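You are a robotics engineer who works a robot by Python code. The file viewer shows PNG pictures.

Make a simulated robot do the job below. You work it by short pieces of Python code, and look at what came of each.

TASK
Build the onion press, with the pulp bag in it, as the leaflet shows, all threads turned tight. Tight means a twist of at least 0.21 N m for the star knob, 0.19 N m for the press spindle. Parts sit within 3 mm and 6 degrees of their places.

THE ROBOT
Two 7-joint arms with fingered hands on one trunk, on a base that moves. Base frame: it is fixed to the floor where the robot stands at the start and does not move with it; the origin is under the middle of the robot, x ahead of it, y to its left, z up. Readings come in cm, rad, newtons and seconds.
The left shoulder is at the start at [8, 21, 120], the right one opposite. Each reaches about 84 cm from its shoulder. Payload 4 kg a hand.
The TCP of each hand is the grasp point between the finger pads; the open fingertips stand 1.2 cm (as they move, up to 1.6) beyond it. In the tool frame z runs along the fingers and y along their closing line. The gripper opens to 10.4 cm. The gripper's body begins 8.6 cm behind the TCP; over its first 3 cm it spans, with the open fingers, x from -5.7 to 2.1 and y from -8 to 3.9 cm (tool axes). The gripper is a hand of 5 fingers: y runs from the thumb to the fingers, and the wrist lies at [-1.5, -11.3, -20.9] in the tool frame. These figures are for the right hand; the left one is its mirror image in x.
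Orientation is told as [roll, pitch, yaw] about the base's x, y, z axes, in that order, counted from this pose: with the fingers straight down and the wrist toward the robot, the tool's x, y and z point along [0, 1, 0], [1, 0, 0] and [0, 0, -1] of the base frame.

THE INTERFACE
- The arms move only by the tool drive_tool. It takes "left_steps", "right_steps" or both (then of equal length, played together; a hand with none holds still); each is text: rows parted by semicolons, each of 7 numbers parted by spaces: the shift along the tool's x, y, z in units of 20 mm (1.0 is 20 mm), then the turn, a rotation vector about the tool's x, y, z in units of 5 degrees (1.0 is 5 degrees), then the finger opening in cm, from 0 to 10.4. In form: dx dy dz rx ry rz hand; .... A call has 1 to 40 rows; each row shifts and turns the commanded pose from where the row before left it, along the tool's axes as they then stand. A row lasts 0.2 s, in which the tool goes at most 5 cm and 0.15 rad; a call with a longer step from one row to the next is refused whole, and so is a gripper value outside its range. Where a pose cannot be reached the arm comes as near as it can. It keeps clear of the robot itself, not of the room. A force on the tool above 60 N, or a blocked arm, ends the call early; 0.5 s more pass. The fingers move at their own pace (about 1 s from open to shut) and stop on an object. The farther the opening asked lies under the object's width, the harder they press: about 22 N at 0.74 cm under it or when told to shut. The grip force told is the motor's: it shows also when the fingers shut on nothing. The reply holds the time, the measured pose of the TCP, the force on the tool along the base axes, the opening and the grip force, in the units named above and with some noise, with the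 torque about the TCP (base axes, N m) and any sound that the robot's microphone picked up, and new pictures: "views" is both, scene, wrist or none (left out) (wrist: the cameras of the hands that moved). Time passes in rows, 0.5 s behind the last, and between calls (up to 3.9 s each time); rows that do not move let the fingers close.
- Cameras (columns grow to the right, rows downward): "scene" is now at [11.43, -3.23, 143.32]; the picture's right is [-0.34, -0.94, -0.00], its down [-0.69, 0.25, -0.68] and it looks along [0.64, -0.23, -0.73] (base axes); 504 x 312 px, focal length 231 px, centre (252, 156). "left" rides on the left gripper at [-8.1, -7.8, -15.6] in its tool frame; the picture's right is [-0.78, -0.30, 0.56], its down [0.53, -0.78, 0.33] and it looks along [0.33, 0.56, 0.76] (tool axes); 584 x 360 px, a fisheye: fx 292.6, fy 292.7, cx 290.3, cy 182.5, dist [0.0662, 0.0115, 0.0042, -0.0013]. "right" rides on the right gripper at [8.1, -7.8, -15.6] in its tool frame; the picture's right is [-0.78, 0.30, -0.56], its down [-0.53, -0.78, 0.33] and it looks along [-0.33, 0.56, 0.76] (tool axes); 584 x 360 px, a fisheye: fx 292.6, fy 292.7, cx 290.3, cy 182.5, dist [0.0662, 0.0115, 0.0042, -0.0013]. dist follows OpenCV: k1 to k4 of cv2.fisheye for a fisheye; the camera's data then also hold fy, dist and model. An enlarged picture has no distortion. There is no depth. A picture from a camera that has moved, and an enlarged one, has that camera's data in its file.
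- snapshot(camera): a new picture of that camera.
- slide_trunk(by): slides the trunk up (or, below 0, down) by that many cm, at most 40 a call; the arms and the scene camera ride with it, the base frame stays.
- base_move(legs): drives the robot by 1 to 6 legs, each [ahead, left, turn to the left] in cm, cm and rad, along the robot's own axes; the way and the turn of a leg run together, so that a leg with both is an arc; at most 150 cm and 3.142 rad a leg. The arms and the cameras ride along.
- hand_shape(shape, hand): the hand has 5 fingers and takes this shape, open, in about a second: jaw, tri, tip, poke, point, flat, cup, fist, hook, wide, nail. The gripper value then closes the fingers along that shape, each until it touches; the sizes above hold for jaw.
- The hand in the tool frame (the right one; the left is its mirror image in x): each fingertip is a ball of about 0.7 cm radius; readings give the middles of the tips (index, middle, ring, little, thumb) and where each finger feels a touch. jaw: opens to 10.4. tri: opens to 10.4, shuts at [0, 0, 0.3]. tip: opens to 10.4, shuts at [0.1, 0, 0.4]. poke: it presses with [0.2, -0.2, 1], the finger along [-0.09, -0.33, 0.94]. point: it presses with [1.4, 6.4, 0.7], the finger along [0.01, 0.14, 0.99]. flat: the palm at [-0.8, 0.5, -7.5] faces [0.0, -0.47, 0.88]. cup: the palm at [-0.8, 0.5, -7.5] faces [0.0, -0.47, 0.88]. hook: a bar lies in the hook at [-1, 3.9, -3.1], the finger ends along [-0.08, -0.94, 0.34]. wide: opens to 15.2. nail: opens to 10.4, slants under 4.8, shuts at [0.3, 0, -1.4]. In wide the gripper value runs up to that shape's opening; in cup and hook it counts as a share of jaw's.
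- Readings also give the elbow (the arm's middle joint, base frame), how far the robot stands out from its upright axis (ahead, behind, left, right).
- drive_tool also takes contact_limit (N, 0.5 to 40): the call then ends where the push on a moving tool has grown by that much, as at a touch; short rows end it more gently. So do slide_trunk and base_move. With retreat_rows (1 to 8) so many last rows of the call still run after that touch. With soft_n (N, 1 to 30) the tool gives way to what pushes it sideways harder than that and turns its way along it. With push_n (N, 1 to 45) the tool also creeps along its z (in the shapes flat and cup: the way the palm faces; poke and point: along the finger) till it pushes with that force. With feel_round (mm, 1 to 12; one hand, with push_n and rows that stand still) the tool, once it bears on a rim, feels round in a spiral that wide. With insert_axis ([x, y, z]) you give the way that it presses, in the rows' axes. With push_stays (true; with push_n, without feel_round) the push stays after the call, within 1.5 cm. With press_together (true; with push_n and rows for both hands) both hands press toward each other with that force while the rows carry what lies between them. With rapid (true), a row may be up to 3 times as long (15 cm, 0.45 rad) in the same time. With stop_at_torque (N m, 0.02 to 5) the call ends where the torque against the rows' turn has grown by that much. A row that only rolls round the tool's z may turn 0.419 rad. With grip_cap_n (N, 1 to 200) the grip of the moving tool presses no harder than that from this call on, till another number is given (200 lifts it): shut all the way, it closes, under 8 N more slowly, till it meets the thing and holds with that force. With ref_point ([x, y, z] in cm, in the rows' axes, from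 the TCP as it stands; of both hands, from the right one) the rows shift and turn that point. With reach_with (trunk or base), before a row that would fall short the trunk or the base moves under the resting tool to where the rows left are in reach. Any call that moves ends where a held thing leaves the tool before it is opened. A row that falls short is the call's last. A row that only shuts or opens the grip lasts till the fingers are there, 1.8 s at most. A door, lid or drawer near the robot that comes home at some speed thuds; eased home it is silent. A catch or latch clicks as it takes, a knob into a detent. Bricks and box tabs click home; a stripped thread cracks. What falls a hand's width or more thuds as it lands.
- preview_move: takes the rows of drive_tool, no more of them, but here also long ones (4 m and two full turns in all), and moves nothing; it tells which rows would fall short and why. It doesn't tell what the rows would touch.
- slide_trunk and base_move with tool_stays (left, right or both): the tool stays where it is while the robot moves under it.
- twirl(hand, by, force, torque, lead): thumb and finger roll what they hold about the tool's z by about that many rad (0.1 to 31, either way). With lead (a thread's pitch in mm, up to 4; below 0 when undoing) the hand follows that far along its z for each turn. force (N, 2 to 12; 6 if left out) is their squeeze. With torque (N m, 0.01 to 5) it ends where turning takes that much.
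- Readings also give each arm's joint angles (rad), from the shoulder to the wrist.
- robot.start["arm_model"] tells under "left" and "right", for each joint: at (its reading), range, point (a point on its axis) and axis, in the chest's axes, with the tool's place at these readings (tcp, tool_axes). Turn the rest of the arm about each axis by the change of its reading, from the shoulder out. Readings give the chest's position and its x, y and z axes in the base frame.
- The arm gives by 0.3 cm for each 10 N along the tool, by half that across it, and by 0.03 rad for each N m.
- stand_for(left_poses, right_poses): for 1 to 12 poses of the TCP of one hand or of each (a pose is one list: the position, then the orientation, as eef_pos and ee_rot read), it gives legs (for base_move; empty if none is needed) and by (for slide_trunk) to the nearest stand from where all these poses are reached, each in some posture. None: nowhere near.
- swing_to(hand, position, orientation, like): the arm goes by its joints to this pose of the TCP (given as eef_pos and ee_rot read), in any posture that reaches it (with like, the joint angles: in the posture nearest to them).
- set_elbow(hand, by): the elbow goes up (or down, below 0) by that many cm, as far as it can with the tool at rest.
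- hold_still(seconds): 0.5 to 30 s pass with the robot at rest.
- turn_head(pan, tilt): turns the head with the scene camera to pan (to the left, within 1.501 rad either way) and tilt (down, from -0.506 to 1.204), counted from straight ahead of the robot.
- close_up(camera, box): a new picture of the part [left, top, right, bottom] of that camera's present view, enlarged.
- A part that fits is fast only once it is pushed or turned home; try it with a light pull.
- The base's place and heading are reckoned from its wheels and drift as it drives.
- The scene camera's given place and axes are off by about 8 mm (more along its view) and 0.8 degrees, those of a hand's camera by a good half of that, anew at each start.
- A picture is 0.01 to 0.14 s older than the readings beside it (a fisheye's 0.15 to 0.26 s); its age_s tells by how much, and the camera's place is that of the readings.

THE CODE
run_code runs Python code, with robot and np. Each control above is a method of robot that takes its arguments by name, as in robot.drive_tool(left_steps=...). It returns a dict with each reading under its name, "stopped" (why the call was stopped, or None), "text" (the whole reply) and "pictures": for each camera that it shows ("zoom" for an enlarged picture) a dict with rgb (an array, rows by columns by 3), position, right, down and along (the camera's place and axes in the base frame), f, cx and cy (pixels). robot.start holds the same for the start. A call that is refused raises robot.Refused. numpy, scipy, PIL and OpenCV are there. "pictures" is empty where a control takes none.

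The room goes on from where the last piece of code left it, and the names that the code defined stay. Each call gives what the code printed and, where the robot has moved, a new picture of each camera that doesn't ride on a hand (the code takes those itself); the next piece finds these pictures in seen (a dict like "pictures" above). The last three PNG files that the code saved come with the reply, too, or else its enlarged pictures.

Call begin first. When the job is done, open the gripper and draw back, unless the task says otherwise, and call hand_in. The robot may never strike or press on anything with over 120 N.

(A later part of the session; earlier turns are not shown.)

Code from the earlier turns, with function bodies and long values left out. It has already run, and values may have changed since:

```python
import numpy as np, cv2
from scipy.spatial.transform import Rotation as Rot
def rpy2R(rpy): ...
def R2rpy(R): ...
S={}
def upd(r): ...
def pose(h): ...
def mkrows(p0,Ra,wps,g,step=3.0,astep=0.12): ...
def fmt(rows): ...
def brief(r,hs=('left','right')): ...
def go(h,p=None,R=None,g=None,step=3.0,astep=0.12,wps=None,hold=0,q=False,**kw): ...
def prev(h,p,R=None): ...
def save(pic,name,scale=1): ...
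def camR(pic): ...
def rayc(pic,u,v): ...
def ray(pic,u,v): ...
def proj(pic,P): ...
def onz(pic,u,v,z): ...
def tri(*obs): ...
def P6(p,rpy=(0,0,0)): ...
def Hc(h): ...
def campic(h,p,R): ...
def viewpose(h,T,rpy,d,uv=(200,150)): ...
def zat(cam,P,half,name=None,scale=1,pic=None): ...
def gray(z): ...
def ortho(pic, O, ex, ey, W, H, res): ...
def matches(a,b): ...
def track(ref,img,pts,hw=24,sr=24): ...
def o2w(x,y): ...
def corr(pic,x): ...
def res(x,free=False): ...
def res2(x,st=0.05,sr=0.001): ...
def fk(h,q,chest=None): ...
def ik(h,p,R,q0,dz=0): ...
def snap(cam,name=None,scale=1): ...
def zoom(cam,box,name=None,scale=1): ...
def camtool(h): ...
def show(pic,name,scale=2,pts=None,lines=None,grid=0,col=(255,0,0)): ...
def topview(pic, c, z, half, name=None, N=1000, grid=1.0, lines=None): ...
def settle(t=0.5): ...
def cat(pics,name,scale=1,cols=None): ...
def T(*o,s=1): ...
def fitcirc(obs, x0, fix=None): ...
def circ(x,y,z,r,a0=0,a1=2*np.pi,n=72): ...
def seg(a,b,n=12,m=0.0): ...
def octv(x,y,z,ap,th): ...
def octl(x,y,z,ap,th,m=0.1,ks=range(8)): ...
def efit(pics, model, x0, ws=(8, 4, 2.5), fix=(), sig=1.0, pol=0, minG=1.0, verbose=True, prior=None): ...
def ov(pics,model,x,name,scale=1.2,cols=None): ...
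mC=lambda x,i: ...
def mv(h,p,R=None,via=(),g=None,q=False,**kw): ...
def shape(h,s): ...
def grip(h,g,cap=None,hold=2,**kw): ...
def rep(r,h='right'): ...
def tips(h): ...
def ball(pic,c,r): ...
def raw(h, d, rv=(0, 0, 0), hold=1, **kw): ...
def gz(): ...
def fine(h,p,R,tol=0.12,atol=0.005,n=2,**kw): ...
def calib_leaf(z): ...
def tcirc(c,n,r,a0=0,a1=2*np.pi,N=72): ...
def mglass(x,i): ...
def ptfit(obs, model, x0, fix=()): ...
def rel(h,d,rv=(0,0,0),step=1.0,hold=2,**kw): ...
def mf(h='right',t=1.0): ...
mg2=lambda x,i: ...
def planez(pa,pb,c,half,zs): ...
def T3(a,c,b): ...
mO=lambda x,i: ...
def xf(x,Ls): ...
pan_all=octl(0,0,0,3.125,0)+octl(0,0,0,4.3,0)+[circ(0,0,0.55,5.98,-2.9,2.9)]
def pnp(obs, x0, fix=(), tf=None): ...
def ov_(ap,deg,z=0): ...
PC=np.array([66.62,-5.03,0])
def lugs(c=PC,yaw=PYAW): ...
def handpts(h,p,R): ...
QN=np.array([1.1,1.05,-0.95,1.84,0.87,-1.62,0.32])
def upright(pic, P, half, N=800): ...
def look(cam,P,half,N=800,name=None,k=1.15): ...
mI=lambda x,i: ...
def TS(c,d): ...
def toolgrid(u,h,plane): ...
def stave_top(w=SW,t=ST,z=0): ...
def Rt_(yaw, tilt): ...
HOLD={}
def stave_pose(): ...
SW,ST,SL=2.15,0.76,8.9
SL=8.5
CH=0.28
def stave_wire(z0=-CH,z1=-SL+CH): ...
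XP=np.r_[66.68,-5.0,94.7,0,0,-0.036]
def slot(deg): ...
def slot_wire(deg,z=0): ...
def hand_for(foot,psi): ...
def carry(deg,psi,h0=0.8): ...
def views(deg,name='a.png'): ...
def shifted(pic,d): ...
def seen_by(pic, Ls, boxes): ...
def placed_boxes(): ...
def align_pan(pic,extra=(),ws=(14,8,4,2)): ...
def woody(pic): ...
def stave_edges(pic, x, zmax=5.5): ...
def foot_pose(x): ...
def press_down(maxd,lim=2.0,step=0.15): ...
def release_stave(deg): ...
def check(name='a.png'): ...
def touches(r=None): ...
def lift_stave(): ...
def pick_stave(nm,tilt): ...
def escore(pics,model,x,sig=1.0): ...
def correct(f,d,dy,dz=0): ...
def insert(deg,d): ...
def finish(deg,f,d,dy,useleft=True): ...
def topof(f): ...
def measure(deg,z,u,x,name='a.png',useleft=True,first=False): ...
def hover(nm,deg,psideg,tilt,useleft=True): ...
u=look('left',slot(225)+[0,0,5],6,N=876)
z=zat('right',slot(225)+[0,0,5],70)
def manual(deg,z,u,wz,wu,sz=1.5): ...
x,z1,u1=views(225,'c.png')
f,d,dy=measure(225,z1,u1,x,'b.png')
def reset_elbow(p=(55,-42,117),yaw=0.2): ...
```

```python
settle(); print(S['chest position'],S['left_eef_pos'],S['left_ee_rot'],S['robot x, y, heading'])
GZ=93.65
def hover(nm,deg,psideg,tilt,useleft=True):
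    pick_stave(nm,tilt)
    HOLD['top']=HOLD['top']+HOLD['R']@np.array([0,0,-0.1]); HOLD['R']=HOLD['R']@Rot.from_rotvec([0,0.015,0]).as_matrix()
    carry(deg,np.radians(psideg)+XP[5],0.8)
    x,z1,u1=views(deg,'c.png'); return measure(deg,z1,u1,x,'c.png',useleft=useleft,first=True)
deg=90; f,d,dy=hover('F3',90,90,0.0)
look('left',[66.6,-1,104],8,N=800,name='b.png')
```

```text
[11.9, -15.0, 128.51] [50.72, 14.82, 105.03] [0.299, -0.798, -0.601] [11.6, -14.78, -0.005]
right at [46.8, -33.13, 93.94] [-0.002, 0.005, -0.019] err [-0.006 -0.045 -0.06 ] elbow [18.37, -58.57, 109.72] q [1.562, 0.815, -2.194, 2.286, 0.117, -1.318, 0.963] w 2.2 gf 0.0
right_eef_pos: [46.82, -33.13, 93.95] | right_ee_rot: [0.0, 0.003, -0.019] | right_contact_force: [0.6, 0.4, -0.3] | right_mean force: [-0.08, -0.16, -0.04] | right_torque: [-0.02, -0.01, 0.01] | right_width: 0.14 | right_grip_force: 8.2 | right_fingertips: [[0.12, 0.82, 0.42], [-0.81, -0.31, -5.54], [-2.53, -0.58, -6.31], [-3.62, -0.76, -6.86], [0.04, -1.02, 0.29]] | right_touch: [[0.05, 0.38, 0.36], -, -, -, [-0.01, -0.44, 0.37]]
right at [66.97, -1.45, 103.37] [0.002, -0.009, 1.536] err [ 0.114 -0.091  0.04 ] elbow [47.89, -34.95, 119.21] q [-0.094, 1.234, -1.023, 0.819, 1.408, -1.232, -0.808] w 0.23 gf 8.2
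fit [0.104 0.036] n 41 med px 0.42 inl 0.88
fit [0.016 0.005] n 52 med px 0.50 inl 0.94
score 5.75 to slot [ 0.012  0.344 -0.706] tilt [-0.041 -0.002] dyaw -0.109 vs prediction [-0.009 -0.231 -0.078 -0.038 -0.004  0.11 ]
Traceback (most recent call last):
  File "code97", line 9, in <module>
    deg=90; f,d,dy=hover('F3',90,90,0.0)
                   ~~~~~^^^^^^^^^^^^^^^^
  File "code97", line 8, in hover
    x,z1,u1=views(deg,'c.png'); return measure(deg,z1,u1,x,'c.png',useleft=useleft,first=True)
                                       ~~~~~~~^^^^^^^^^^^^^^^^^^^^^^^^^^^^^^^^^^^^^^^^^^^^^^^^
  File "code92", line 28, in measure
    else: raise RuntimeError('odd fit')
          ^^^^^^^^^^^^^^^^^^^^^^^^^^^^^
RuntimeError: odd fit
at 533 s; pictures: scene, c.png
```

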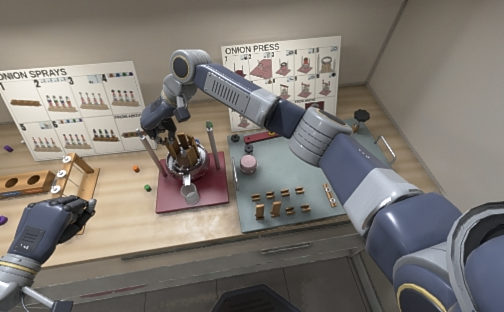

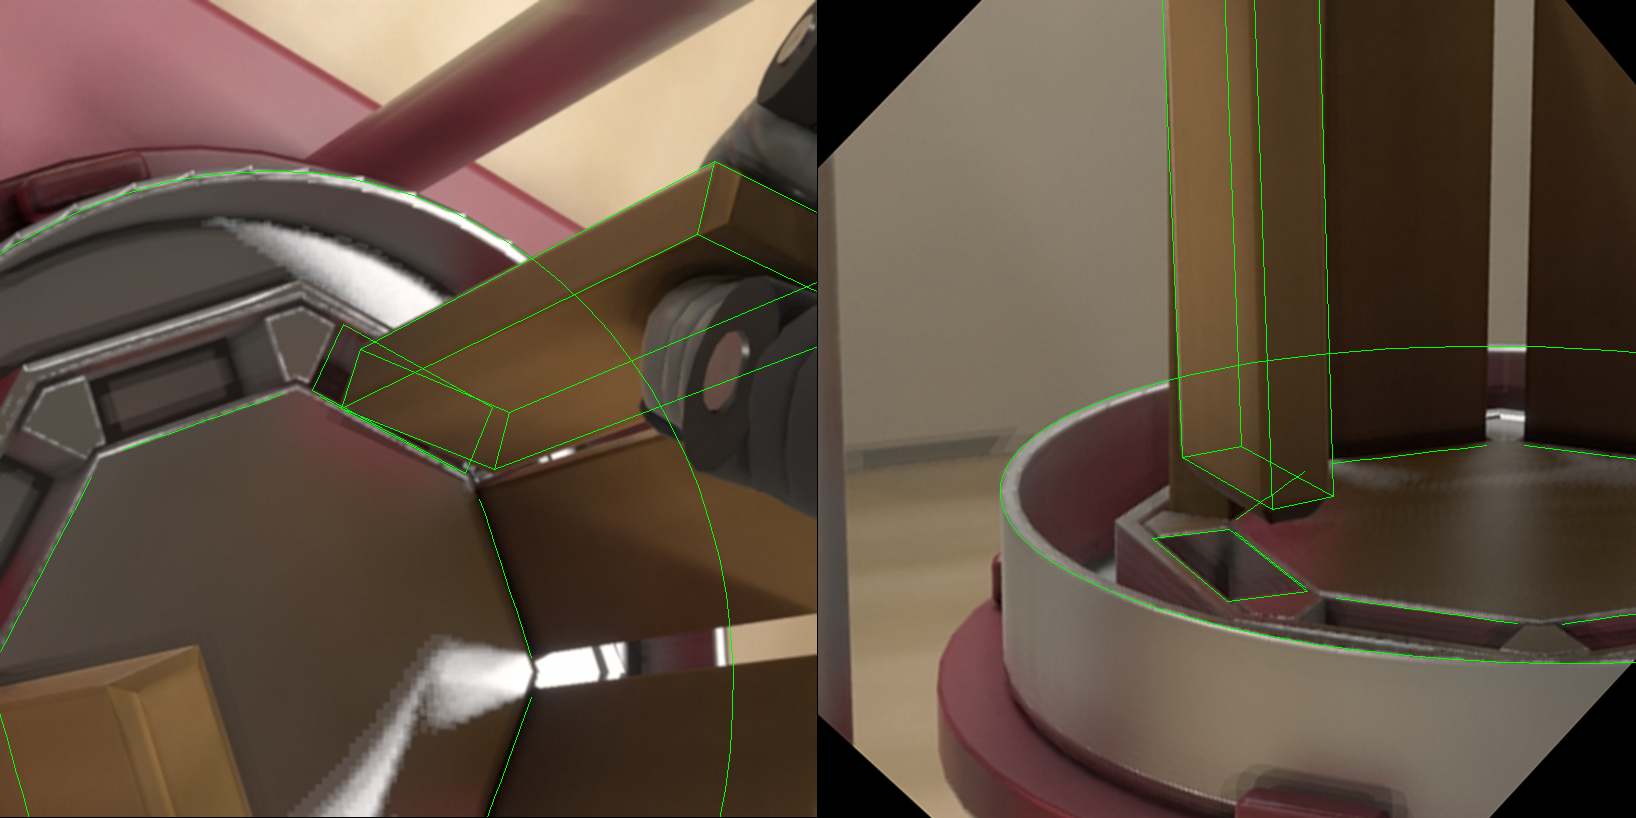

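```python
u=look('left',slot(90)+[0,0,5],6,N=876); z=zat('right',slot(90)+[0,0,4],62); cat([show(z,None,1.5),u],'a.png'); print(S['right_touch'])
look('left',[66.6,-1,104],8,N=800,name='b.png')
```

```text
[[0.12, 0.27, 0.35], None, None, None, [0.0, -0.47, 0.35]]
at 533 s; pictures: a.png, b.png
```

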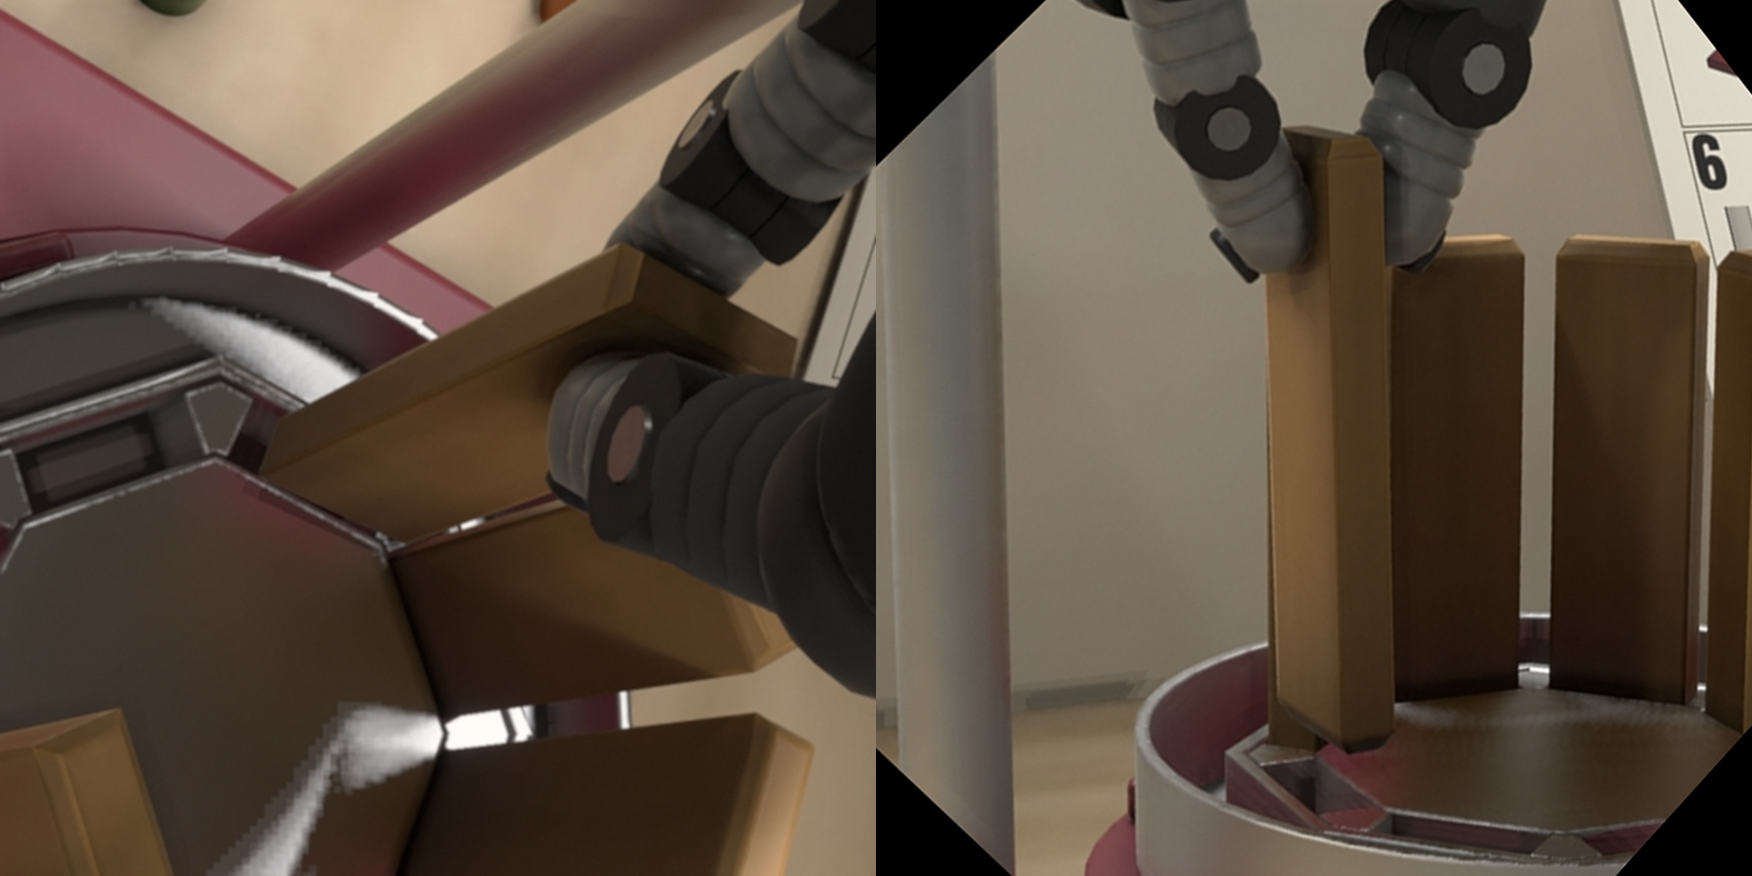

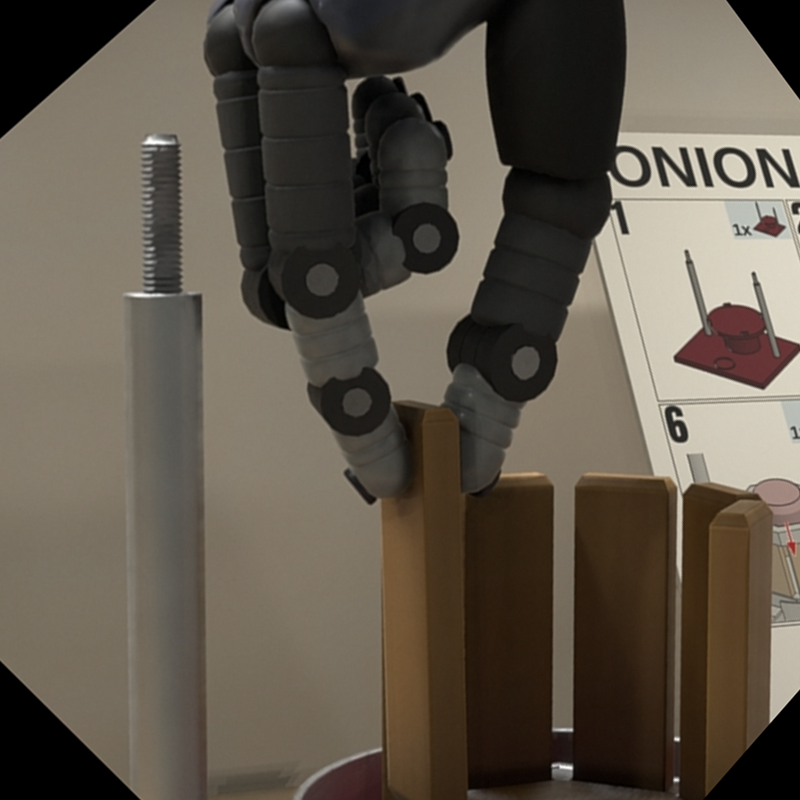

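```python
def measure(deg,z,u,x,name='a.png',useleft=True,first=False):
    held=[np.vstack(xf(x,stave_wire()))]
    za,dz=align_pan(z,held); f0=foot_pose(x); f0[:3]-=dz
    ua,du=align_pan(u,held); pics=[za,ua] if useleft else [za]
    E=[]
    for i,p in enumerate(pics):
        e=stave_edges(p,f0,5.2 if i==0 else 6.5)
        keep=seen_by(p,xf(f0,e),[B for B in placed_boxes() if i==1 or np.linalg.norm(B.mean(0)[:2]-p['position'][:2])<np.linalg.norm(f0[:2]-p['position'][:2])]); E.append([e[k][j:j+2] for k,j in keep])
    W=[woody(p) for p in pics]; model=lambda x,i:xf(x,E[i]); best=None
    sa=0.012 if first else 0.004
    pr=lambda x:np.r_[(topof(x)-topof(f0))/np.array([.06,.06,.06]),(x-f0)[3:]/np.array([sa,sa,.003])]
    for a,b in((0,0),(-.025,0),(.025,0),(0,-.025),(0,.025),(-.05,0)) if first else ((0,0),):
        er=np.array([np.cos(f0[5]),np.sin(f0[5])]); et=np.array([-er[1],er[0]]); sh=(a*er+b*et)*7.8
        g=f0.copy(); g[:2]+=sh; g[3]+=sh[1]/7.8; g[4]-=sh[0]/7.8
        g=efit(W,model,g,ws=(12,6,3) if first else (7,4,3),minG=2,verbose=False,prior=pr); s=escore(W,model,g)-0.01*np.sum(pr(g)**2)**0.5
        if best is None or s>best[0]: best=(s,g)
    f=best[1]
    L=xf(f,stave_wire(CH,SL-CH))+slot_wire(deg)+xf(XP,pan_all[:8]+pan_all[-1:])
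    cat([show(za,None,1.4,lines=L,col=(0,255,0)),show(ua,None,818/876,lines=L,col=(0,255,0))],name)
    d=slot(deg)-f[:3]; dy=(np.radians(deg)+XP[5]-f[5]+np.pi/2)%np.pi-np.pi/2
    print('score %.2f'%best[0],[len(e) for e in E],'to slot',d,'tilt',f[3:5],'dyaw %.3f'%dy,'vs prediction',f-f0)
    if np.abs(f-f0)[:3].max()<0.8 and np.abs(f-f0)[3:].max()<(0.07 if first else 0.03):
        p,R=pose('right'); Mf=Rot.from_rotvec([f[3],f[4],0]).as_matrix()@Rot.from_rotvec([0,0,f[5]]).as_matrix()
        HOLD['R']=R.T@Mf; HOLD['top']=R.T@(f[:3]+dz+Mf@[0,0,SL]-p)
    else: raise RuntimeError('odd fit')
    return f,d,dy
f,d,dy=manual(90,z,u,{(1,1,0):(280,419),(-1,1,0):(258,472),(-1,-1,0):(405,543),(1,1,1):(616,245),(-1,1,1):(603,305)},{(1,-1,0):(1279,700),(1,1,0):(1340,737),(-1,1,0):(1394,730),(1,1,1):(1328,158),(-1,1,1):(1381,155)})
correct(f,d,dy,min(0,d[2]+0.4))
x,z1,u1=views(90,'c.png'); f,d,dy=measure(90,z1,u1,x,'c.png')
```

```text
fit [-0.009 -0.031] n 29 med px 0.52 inl 0.76
fit [0.017 0.005] n 54 med px 0.48 inl 0.89
pnp [66.92  -1.729 95.436 -0.029 -0.004  1.582] res [0.3 1.  1.7 1.  6.4 4.1 1.9 2.3 0.5 0.8]
[-0.11   0.346 -0.736] -0.047311819820225365 [ 0.108 -0.013 -0.579]
fit [ 0.262 -0.08 ] n 37 med px 0.75 inl 0.73
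fit [-0.005  0.024] n 46 med px 0.45 inl 0.89
score 6.92 [68, 15] to slot [ 0.115  0.115 -0.405] tilt [ 0.001 -0.007] dyaw -0.017 vs prediction [ 0.101 -0.018  0.086 -0.    -0.001 -0.   ]
at 534 s; pictures: scene, c.png
```

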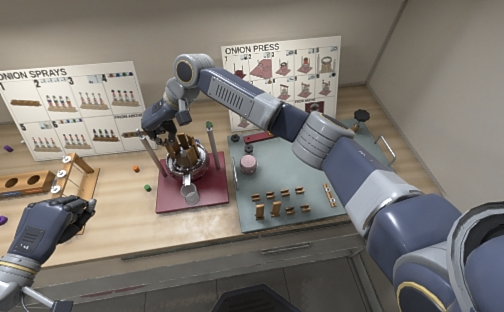

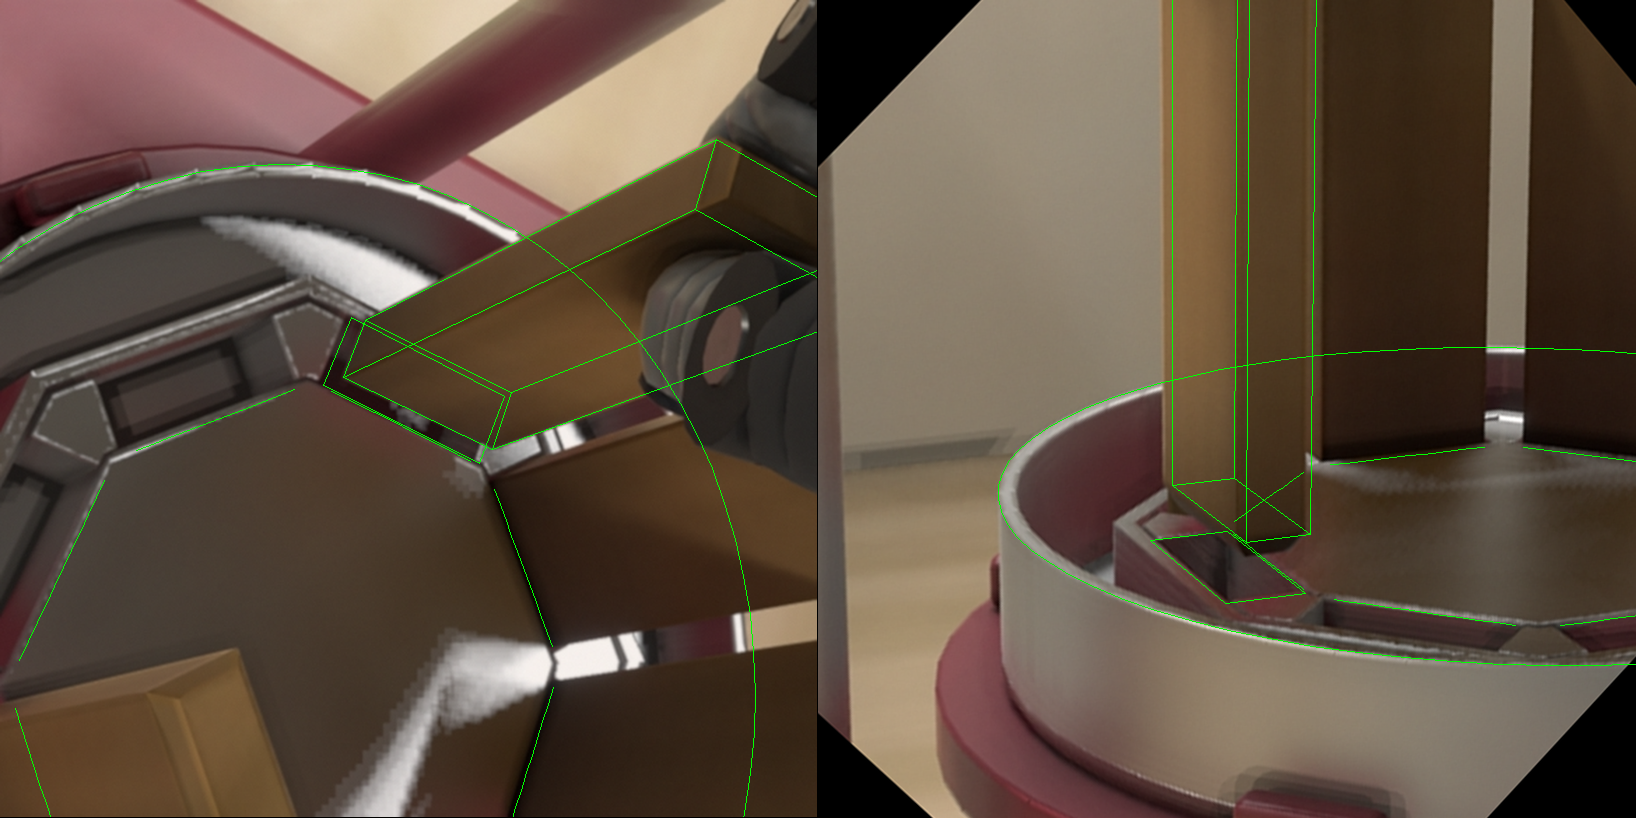

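```python
r=raw('right',[0.04,0.06,-0.1],hold=1); d[2]+=0.1
ok=insert(90,d); print(ok)
if ok: release_stave(90); za,ua=check()
else:
    u=look('left',slot(90)+[0,0,3],5,N=876); z=zat('right',slot(90)+[0,0,2],55); cat([show(z,None,1.5),u],'a.png')
```

```text
went 1.68 stopped F [-0.13 -0.37  0.68]
depth 1.38
True
right_eef_pos: [66.79, -1.31, 101.27] | right_ee_rot: [0.001, -0.038, 1.506] | right_contact_force: [-0.2, -0.4, 0.3] | right_mean force: [-0.09, -0.08, 0.05] | right_torque: [0.0, -0.01, 0.0] | right_width: 1.34 | right_grip_force: 0.1 | right_fingertips: [[0.08, 1.43, 0.47], [-0.93, -0.33, -4.81], [-2.51, -0.58, -5.64], [-3.59, -0.77, -6.16], [-0.02, -1.65, 0.32]]
right_eef_pos: [66.8, -1.3, 101.28] | right_ee_rot: [0.001, -0.038, 1.506] | right_contact_force: [-0.3, -0.8, -0.6] | right_mean force: [-0.01, -0.29, 0.29] | right_torque: [-0.03, -0.01, 0.05] | right_width: 1.72 | right_grip_force: 0.1 | right_fingertips: [[-0.02, 1.74, 0.43], [-0.94, -0.28, -4.74], [-2.52, -0.66, -5.5], [-3.59, -0.77, -6.16], [0.0, -1.82, 0.25]]
fit [ 0.056 -0.01 ] n 64 med px 0.45 inl 0.88
fit [-0.202  0.009] n 54 med px 0.47 inl 0.72
at 545 s; pictures: scene, a.png
```

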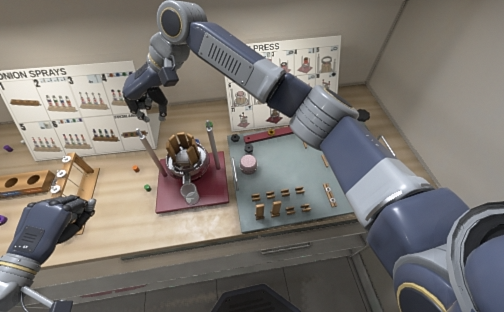

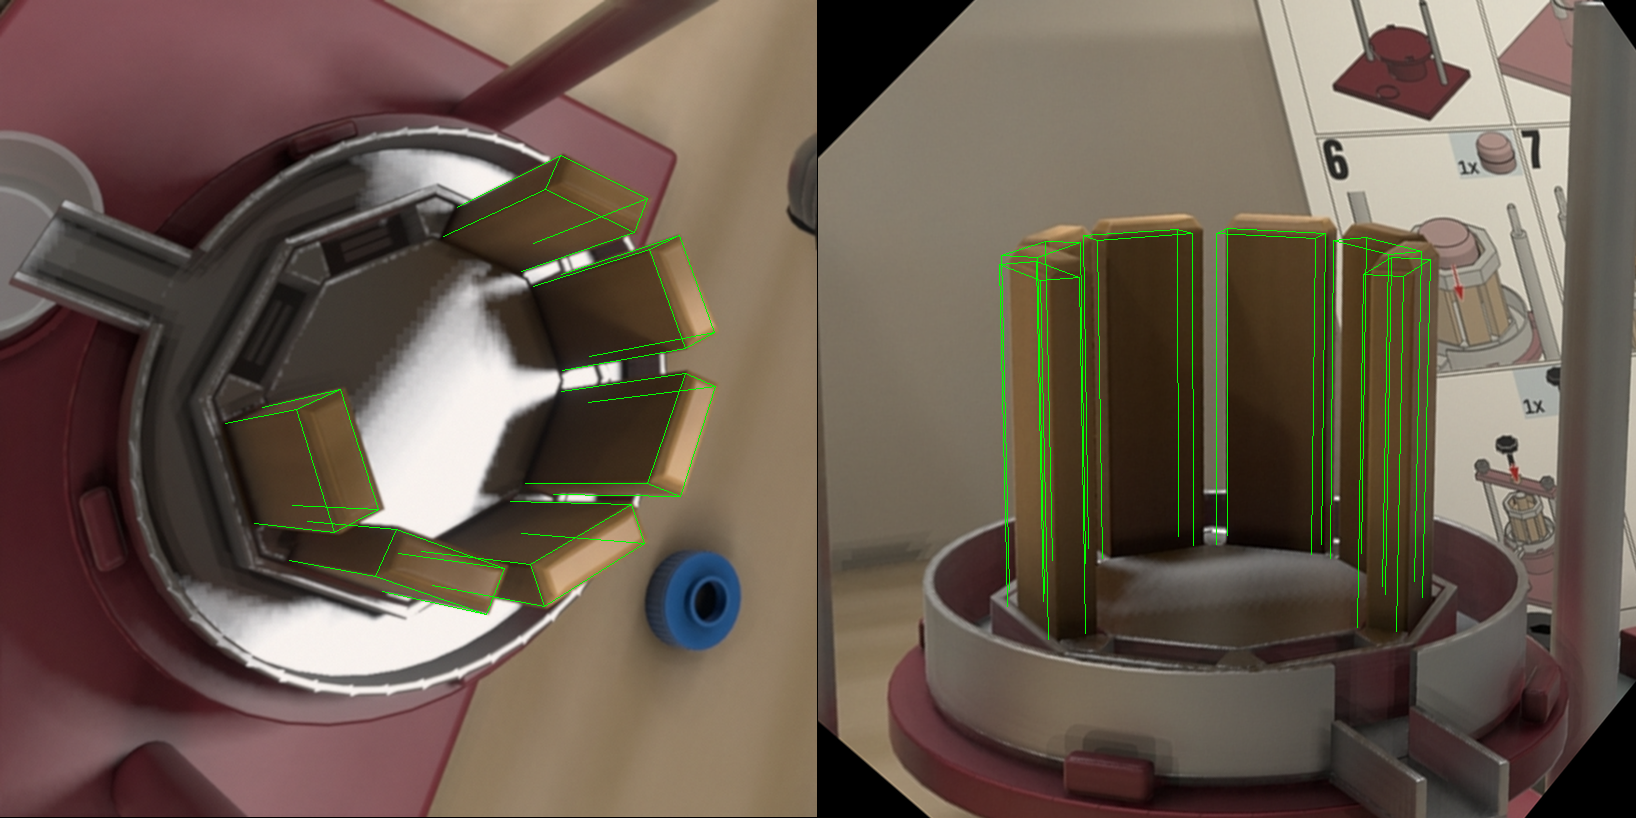

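```python
def align_pan(pic,extra=(),ws=None):
    isleft=pic['position'][0]<40
    Ls=xf(XP,octl(0,0,0,3.125,0)+[circ(0,0,0.55,5.98,-2.9,2.9)])
    if isleft: Ls=Ls+[circ(PC[0],PC[1],93.05,6.8,1.0,3.0)]; ws=(5,3,2)
    keep=seen_by(pic,Ls,placed_boxes()+list(extra)); Ls=[Ls[k][j:j+2] for k,j in keep]
    M=camR(pic); model=lambda x,i:[L+M[:,0]*x[0]+M[:,1]*x[1] for L in Ls]
    if isleft: x=efit([pic],model,[0.0,0.02],ws=ws,verbose=False)
    else:
        c=[efit([pic],model,[a,b],ws=(8,4,2),verbose=False) for a in(-.15,0,.15) for b in(-.15,0,.15)]
        x=max(c,key=lambda x:escore([pic],model,x))
    print('align',x)
    q=dict(pic); q['position']=pic['position']-M[:,0]*x[0]-M[:,1]*x[1]; return q,M[:,0]*x[0]+M[:,1]*x[1]
deg=180
try: f,d,dy=hover('F2',180,0,0.0)
finally:
    u=look('left',slot(deg)+[0,0,5],6,N=876); z=zat('right',slot(deg)+[0,0,4],62); cat([show(z,None,1.5),u],'a.png')
```

```text
right at [46.9, -28.5, 94.1] [-0.003, 0.006, -0.027] err [-0.007 -0.035  0.1  ] elbow [23.58, -56.32, 108.36] q [1.304, 0.73, -2.171, 2.234, 0.009, -1.459, 1.127] w 2.05 gf 0.1
right_eef_pos: [46.9, -28.51, 94.09] | right_ee_rot: [-0.003, 0.006, -0.027] | right_contact_force: [-0.3, 0.0, 0.3] | right_mean force: [-0.21, -0.02, 0.08] | right_torque: [0.02, 0.01, 0.04] | right_width: 0.69 | right_grip_force: 7.7 | right_fingertips: [[0.17, 0.82, 0.41], [-0.86, -0.4, -5.19], [-2.5, -0.69, -5.87], [-3.61, -0.85, -6.51], [-0.01, -0.78, 0.18]] | right_touch: [[0.07, 0.47, 0.33], -, -, -, [0.15, -0.43, 0.16]]
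right at [63.07, -4.87, 103.55] [-0.001, -0.009, -0.038] err [0.007 0.045 0.08 ] elbow [48.83, -35.76, 122.45] q [-0.068, 1.306, -1.457, 1.381, 0.635, -1.55, 1.447] w 0.69 gf 7.6
align [ 0.043 -0.152]
align [0.002 0.003]
score 6.74 [68, 16] to slot [ 0.219 -0.093 -1.056] tilt [-0.002 -0.005] dyaw -0.087 vs prediction [-0.096  0.075  0.252 -0.004 -0.005  0.083]
Traceback (most recent call last):
  File "code101", line 15, in <module>
    try: f,d,dy=hover('F2',180,0,0.0)
                ~~~~~^^^^^^^^^^^^^^^^
  File "code97", line 8, in hover
    x,z1,u1=views(deg,'c.png'); return measure(deg,z1,u1,x,'c.png',useleft=useleft,first=True)
                                       ~~~~~~~^^^^^^^^^^^^^^^^^^^^^^^^^^^^^^^^^^^^^^^^^^^^^^^^
  File "code99", line 26, in measure
    else: raise RuntimeError('odd fit')
          ^^^^^^^^^^^^^^^^^^^^^^^^^^^^^
RuntimeError: odd fit
at 571 s; pictures: scene, c.png, a.png
```

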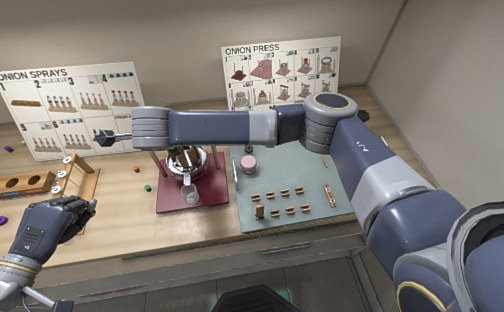

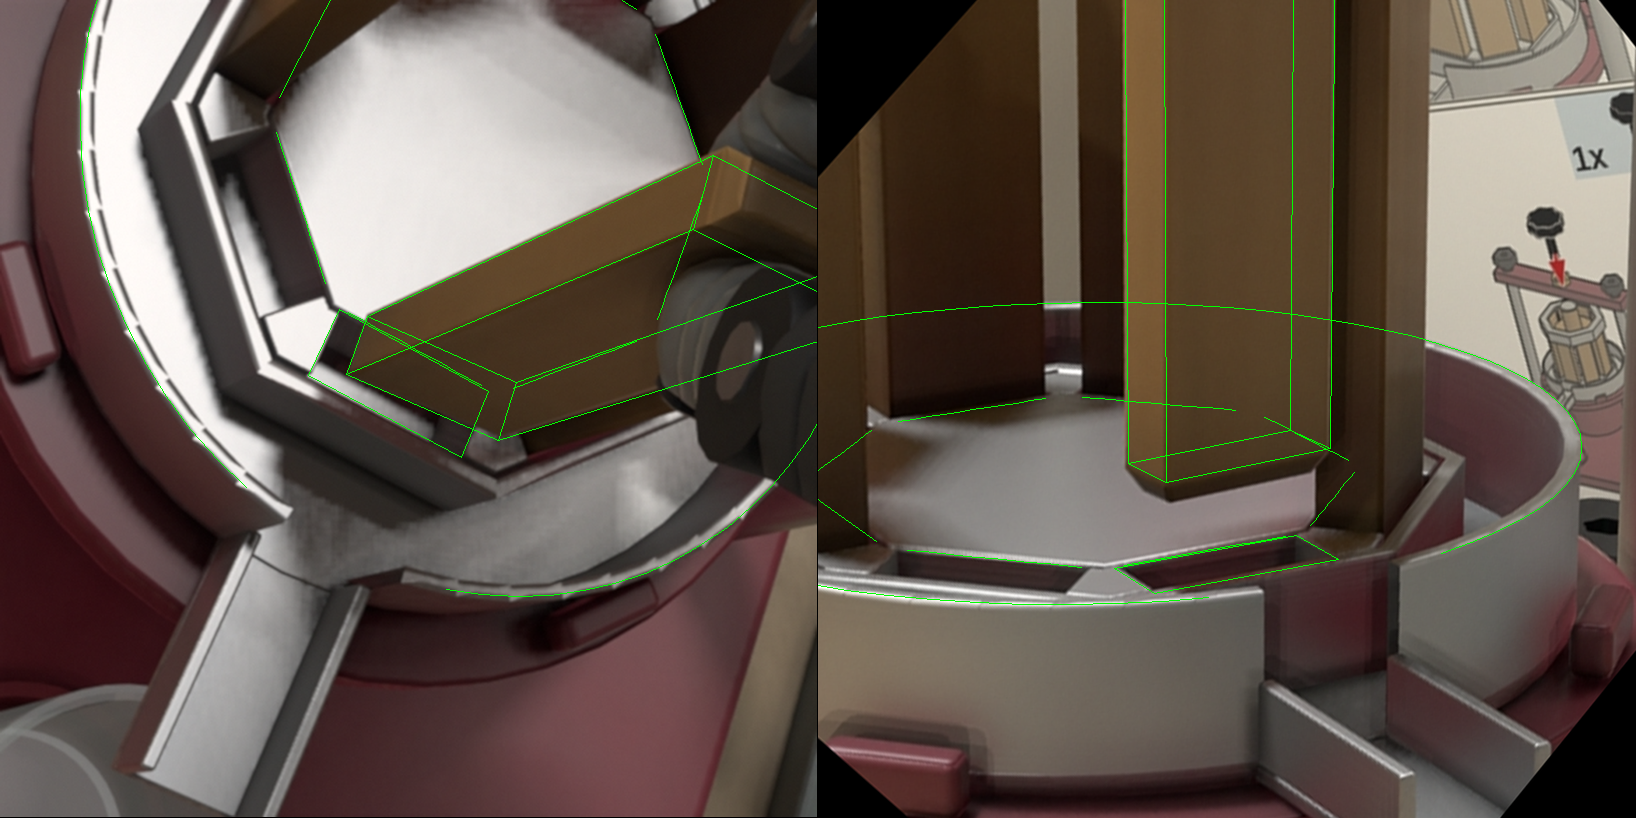

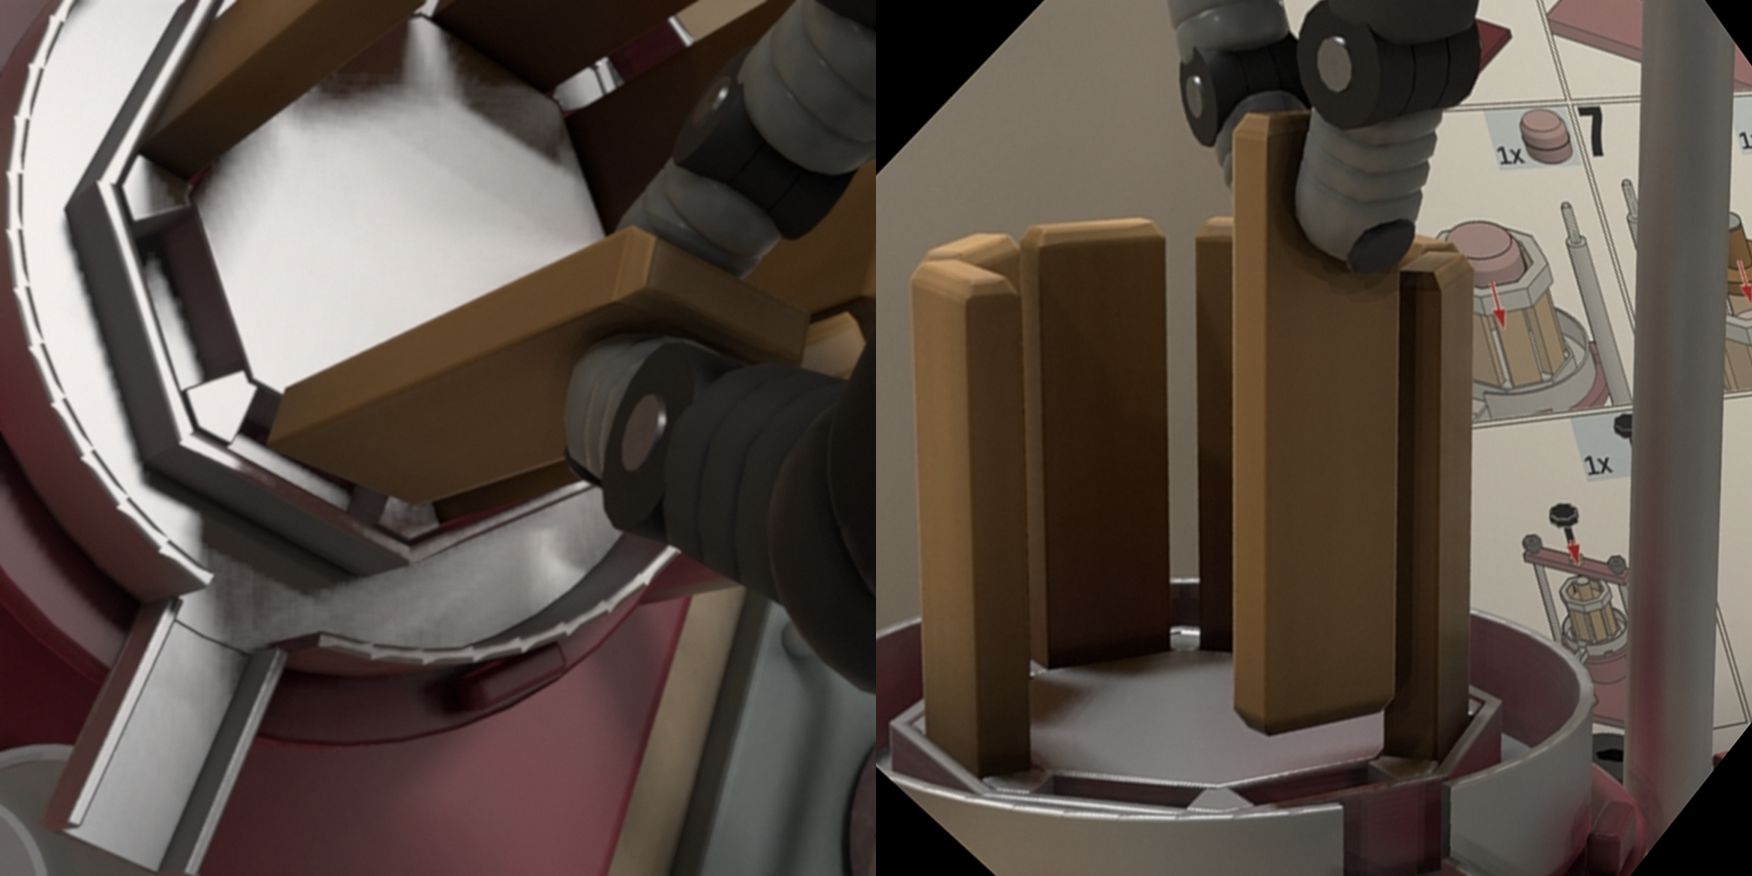

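```python
def correct(f,d,dy,dz=0,ky=0.8):
    p,R=pose('right'); x=foot_pose(stave_pose()); rv=np.array([-f[3],-f[4],dy*ky]); M=Rot.from_rotvec(rv).as_matrix()
    lever=p-x[:3]; return raw('right',M@lever-lever+np.array([d[0],d[1],dz]),rv,hold=2)
f,d,dy=manual(180,z,u,{(1,1,0):(287,388),(-1,1,0):(267,443),(-1,-1,0):(418,504),(1,1,1):(630,226),(-1,1,1):(613,295)},{(1,1,0):(1235,710),(-1,1,0):(1265,722),(-1,-1,0):(1394,695),(1,1,1):(1233,131),(-1,1,1):(1266,134)})
correct(f,d,dy,min(0,d[2]+0.45),1.0)
x,z1,u1=views(180,'c.png'); f,d,dy=measure(180,z1,u1,x,'c.png')
```

```text
align [ 0.05  -0.154]
align [0.003 0.005]
pnp [62.904 -4.789 95.711  0.009  0.01   0.068] res [0.7 0.4 3.  0.8 0.5 2.4 1.4 0.6 0.5 1.2]
[ 0.158 -0.081 -1.011] -0.10402332173601625 [ 0.047  0.06  -0.74 ]
align [ 0.061 -0.151]
align [0.059 0.008]
score 6.08 [68, 18] to slot [ 0.107 -0.005 -0.458] tilt [-0.017 -0.009] dyaw 0.033 vs prediction [-0.127 -0.001  0.023 -0.019 -0.013 -0.035]
Traceback (most recent call last):
  File "code102", line 7, in <module>
    x,z1,u1=views(180,'c.png'); f,d,dy=measure(180,z1,u1,x,'c.png')
                                       ~~~~~~~^^^^^^^^^^^^^^^^^^^^^
  File "code99", line 26, in measure
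    else: raise RuntimeError('odd fit')
          ^^^^^^^^^^^^^^^^^^^^^^^^^^^^^
RuntimeError: odd fit
at 572 s; pictures: scene, c.png
```

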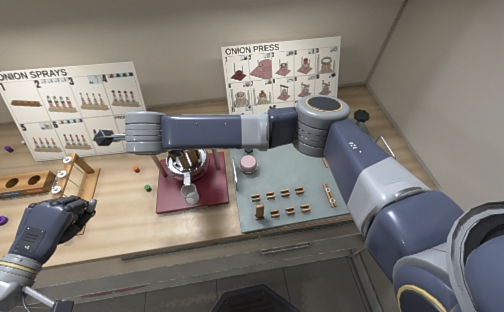

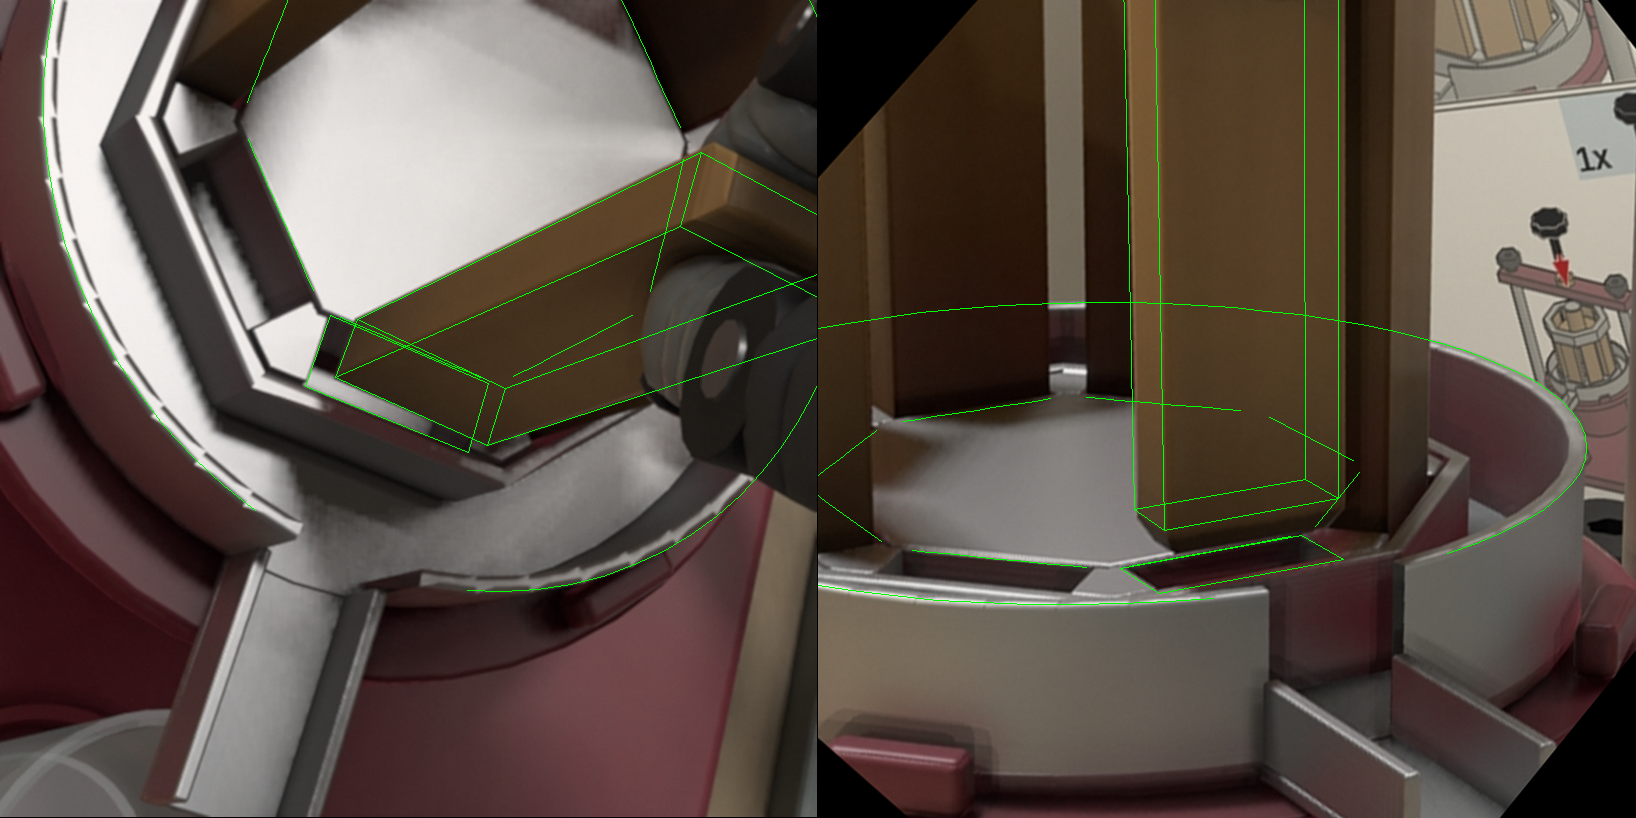

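```python
r=raw('right',[0.09,0.01,-0.12],[0,0,0.015],hold=1); d=np.array([0,0,-0.34])
ok=insert(180,d); print(ok)
if ok: release_stave(180); za,ua=check()
else:
    u=look('left',slot(180)+[0,0,3],5,N=876); z=zat('right',slot(180)+[0,0,2],55); cat([show(z,None,1.5),u],'a.png')
```

```text
went 1.81 stopped F [-0.05 -0.21  1.31]
depth 1.47
True
right_eef_pos: [63.18, -4.87, 101.18] | right_ee_rot: [-0.011, -0.015, -0.131] | right_contact_force: [-0.6, -0.1, 0.9] | right_mean force: [-0.13, 0.14, 0.5] | right_torque: [0.01, 0.0, 0.0] | right_width: 1.57 | right_grip_force: 0.0 | right_fingertips: [[0.05, 1.45, 0.4], [-0.85, -0.3, -4.92], [-2.57, -0.68, -5.68], [-3.55, -0.75, -6.27], [-0.01, -1.46, 0.3]]
right_eef_pos: [63.18, -4.87, 101.19] | right_ee_rot: [-0.011, -0.015, -0.131] | right_contact_force: [0.1, -0.3, 0.5] | right_mean force: [0.06, 0.01, -0.1] | right_torque: [-0.04, 0.03, 0.02] | right_width: 2.23 | right_grip_force: 0.1 | right_fingertips: [[-0.05, 1.78, 0.38], [-0.81, -0.33, -4.88], [-2.48, -0.68, -5.54], [-3.61, -0.78, -6.12], [0.01, -1.81, 0.36]]
align [ 0.022 -0.022]
align [0.03  0.022]
at 582 s; pictures: scene, a.png
```

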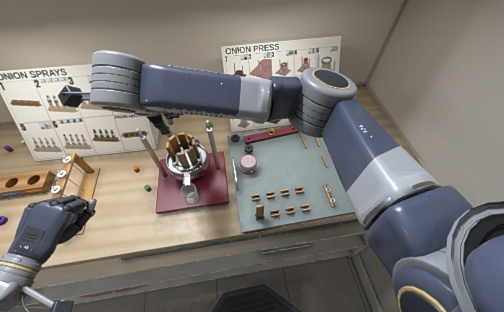

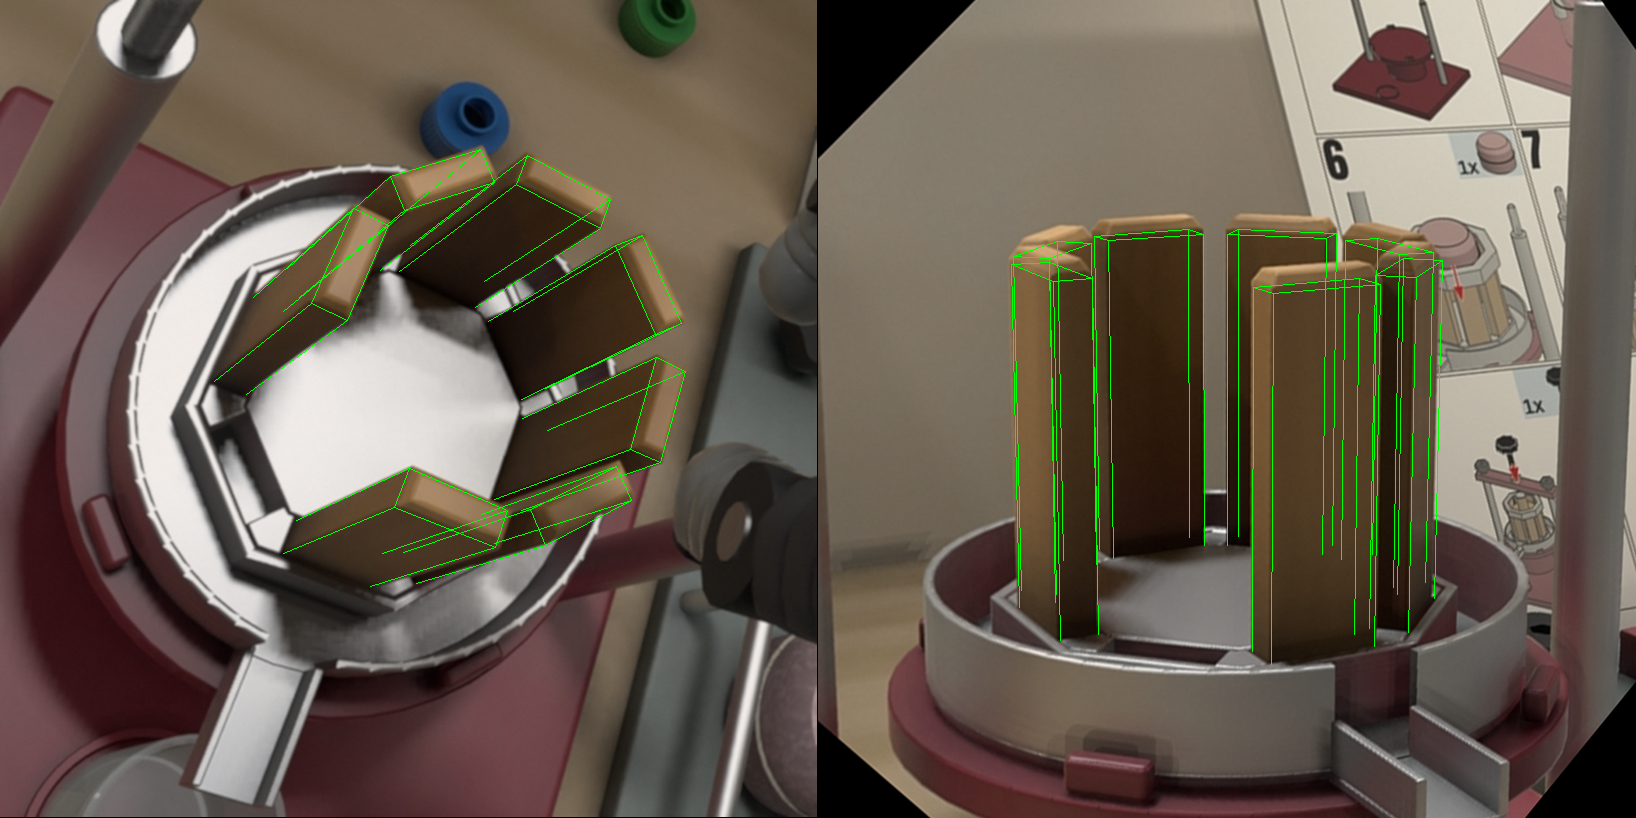

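```python
deg=135; psi=np.radians(-45)+XP[5]
pick_stave('F1',0.0)
HOLD['top']=HOLD['top']+HOLD['R']@np.array([0,0,-0.05]); HOLD['R']=HOLD['R']@Rot.from_rotvec([0,0.015,0]).as_matrix()
p,R=hand_for(slot(deg)+[0,0,8.3],psi)
r=prev('right',p,R); r2=prev('right',p-[0,0,9.8],R)
if 'every' in r['text'] and 'every' in r2['text']:
    mv('right',p,R,via=[([55,-17,112.5],-0.3),([60,-6,112.5],R)],step=2.5,astep=0.1); settle()
    u=look('left',slot(deg)+[0,0,11],7,N=876); z=zat('right',slot(deg)+[0,0,10],70); x=stave_pose()
    cat([show(z,None,1.5),u],'a.png'); cat([show(z,None,1.5,lines=xf(x,stave_wire()),col=(0,255,0)),show(u,None,1,lines=xf(x,stave_wire()),col=(0,255,0))],'b.png')
```

```text
right at [47.01, -23.94, 94.06] [-0.006, -0.003, -0.026] err [ 0.016 -0.132  0.06 ] elbow [42.04, -53.9, 120.24] q [0.623, 1.215, -2.149, 2.187, 0.298, -1.52, 1.854] w 2.57 gf 0.2
right_eef_pos: [47.01, -23.93, 94.06] | right_ee_rot: [-0.006, -0.003, -0.026] | right_contact_force: [-0.1, 0.1, -0.3] | right_mean force: [0.25, 0.0, 0.32] | right_torque: [-0.01, -0.01, 0.01] | right_width: 0.71 | right_grip_force: 8.0 | right_fingertips: [[0.25, 0.78, 0.44], [-0.89, -0.39, -5.59], [-2.45, -0.57, -6.3], [-3.66, -0.72, -6.78], [-0.05, -1.05, 0.12]] | right_touch: [[0.16, 0.34, 0.45], -, -, -, [0.09, -0.39, 0.22]]
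every row is in reach
right fingertips at the last pose, as now bent (base frame): [[64.7, -2.8, 110.6], [63.1, -2.7, 116.8], [61.8, -3.6, 117.5], [60.9, -4.4, 118.0], [63.4, -1.6, 110.7]]
every row is in reach
right fingertips at the last pose, as now bent (base frame): [[64.7, -2.8, 100.8], [63.2, -2.7, 107.0], [61.8, -3.6, 107.7], [60.9, -4.3, 108.2], [63.4, -1.6, 100.9]]
right at [64.09, -2.51, 110.93] [-0.008, -0.015, -0.828] err [-0.054 -0.057  0.04 ] elbow [46.64, -23.74, 135.0] q [-0.489, 1.721, -1.852, 0.775, 1.29, -1.796, 2.014] w 0.65 gf 7.7
at 601 s; pictures: scene, a.png, b.png
```

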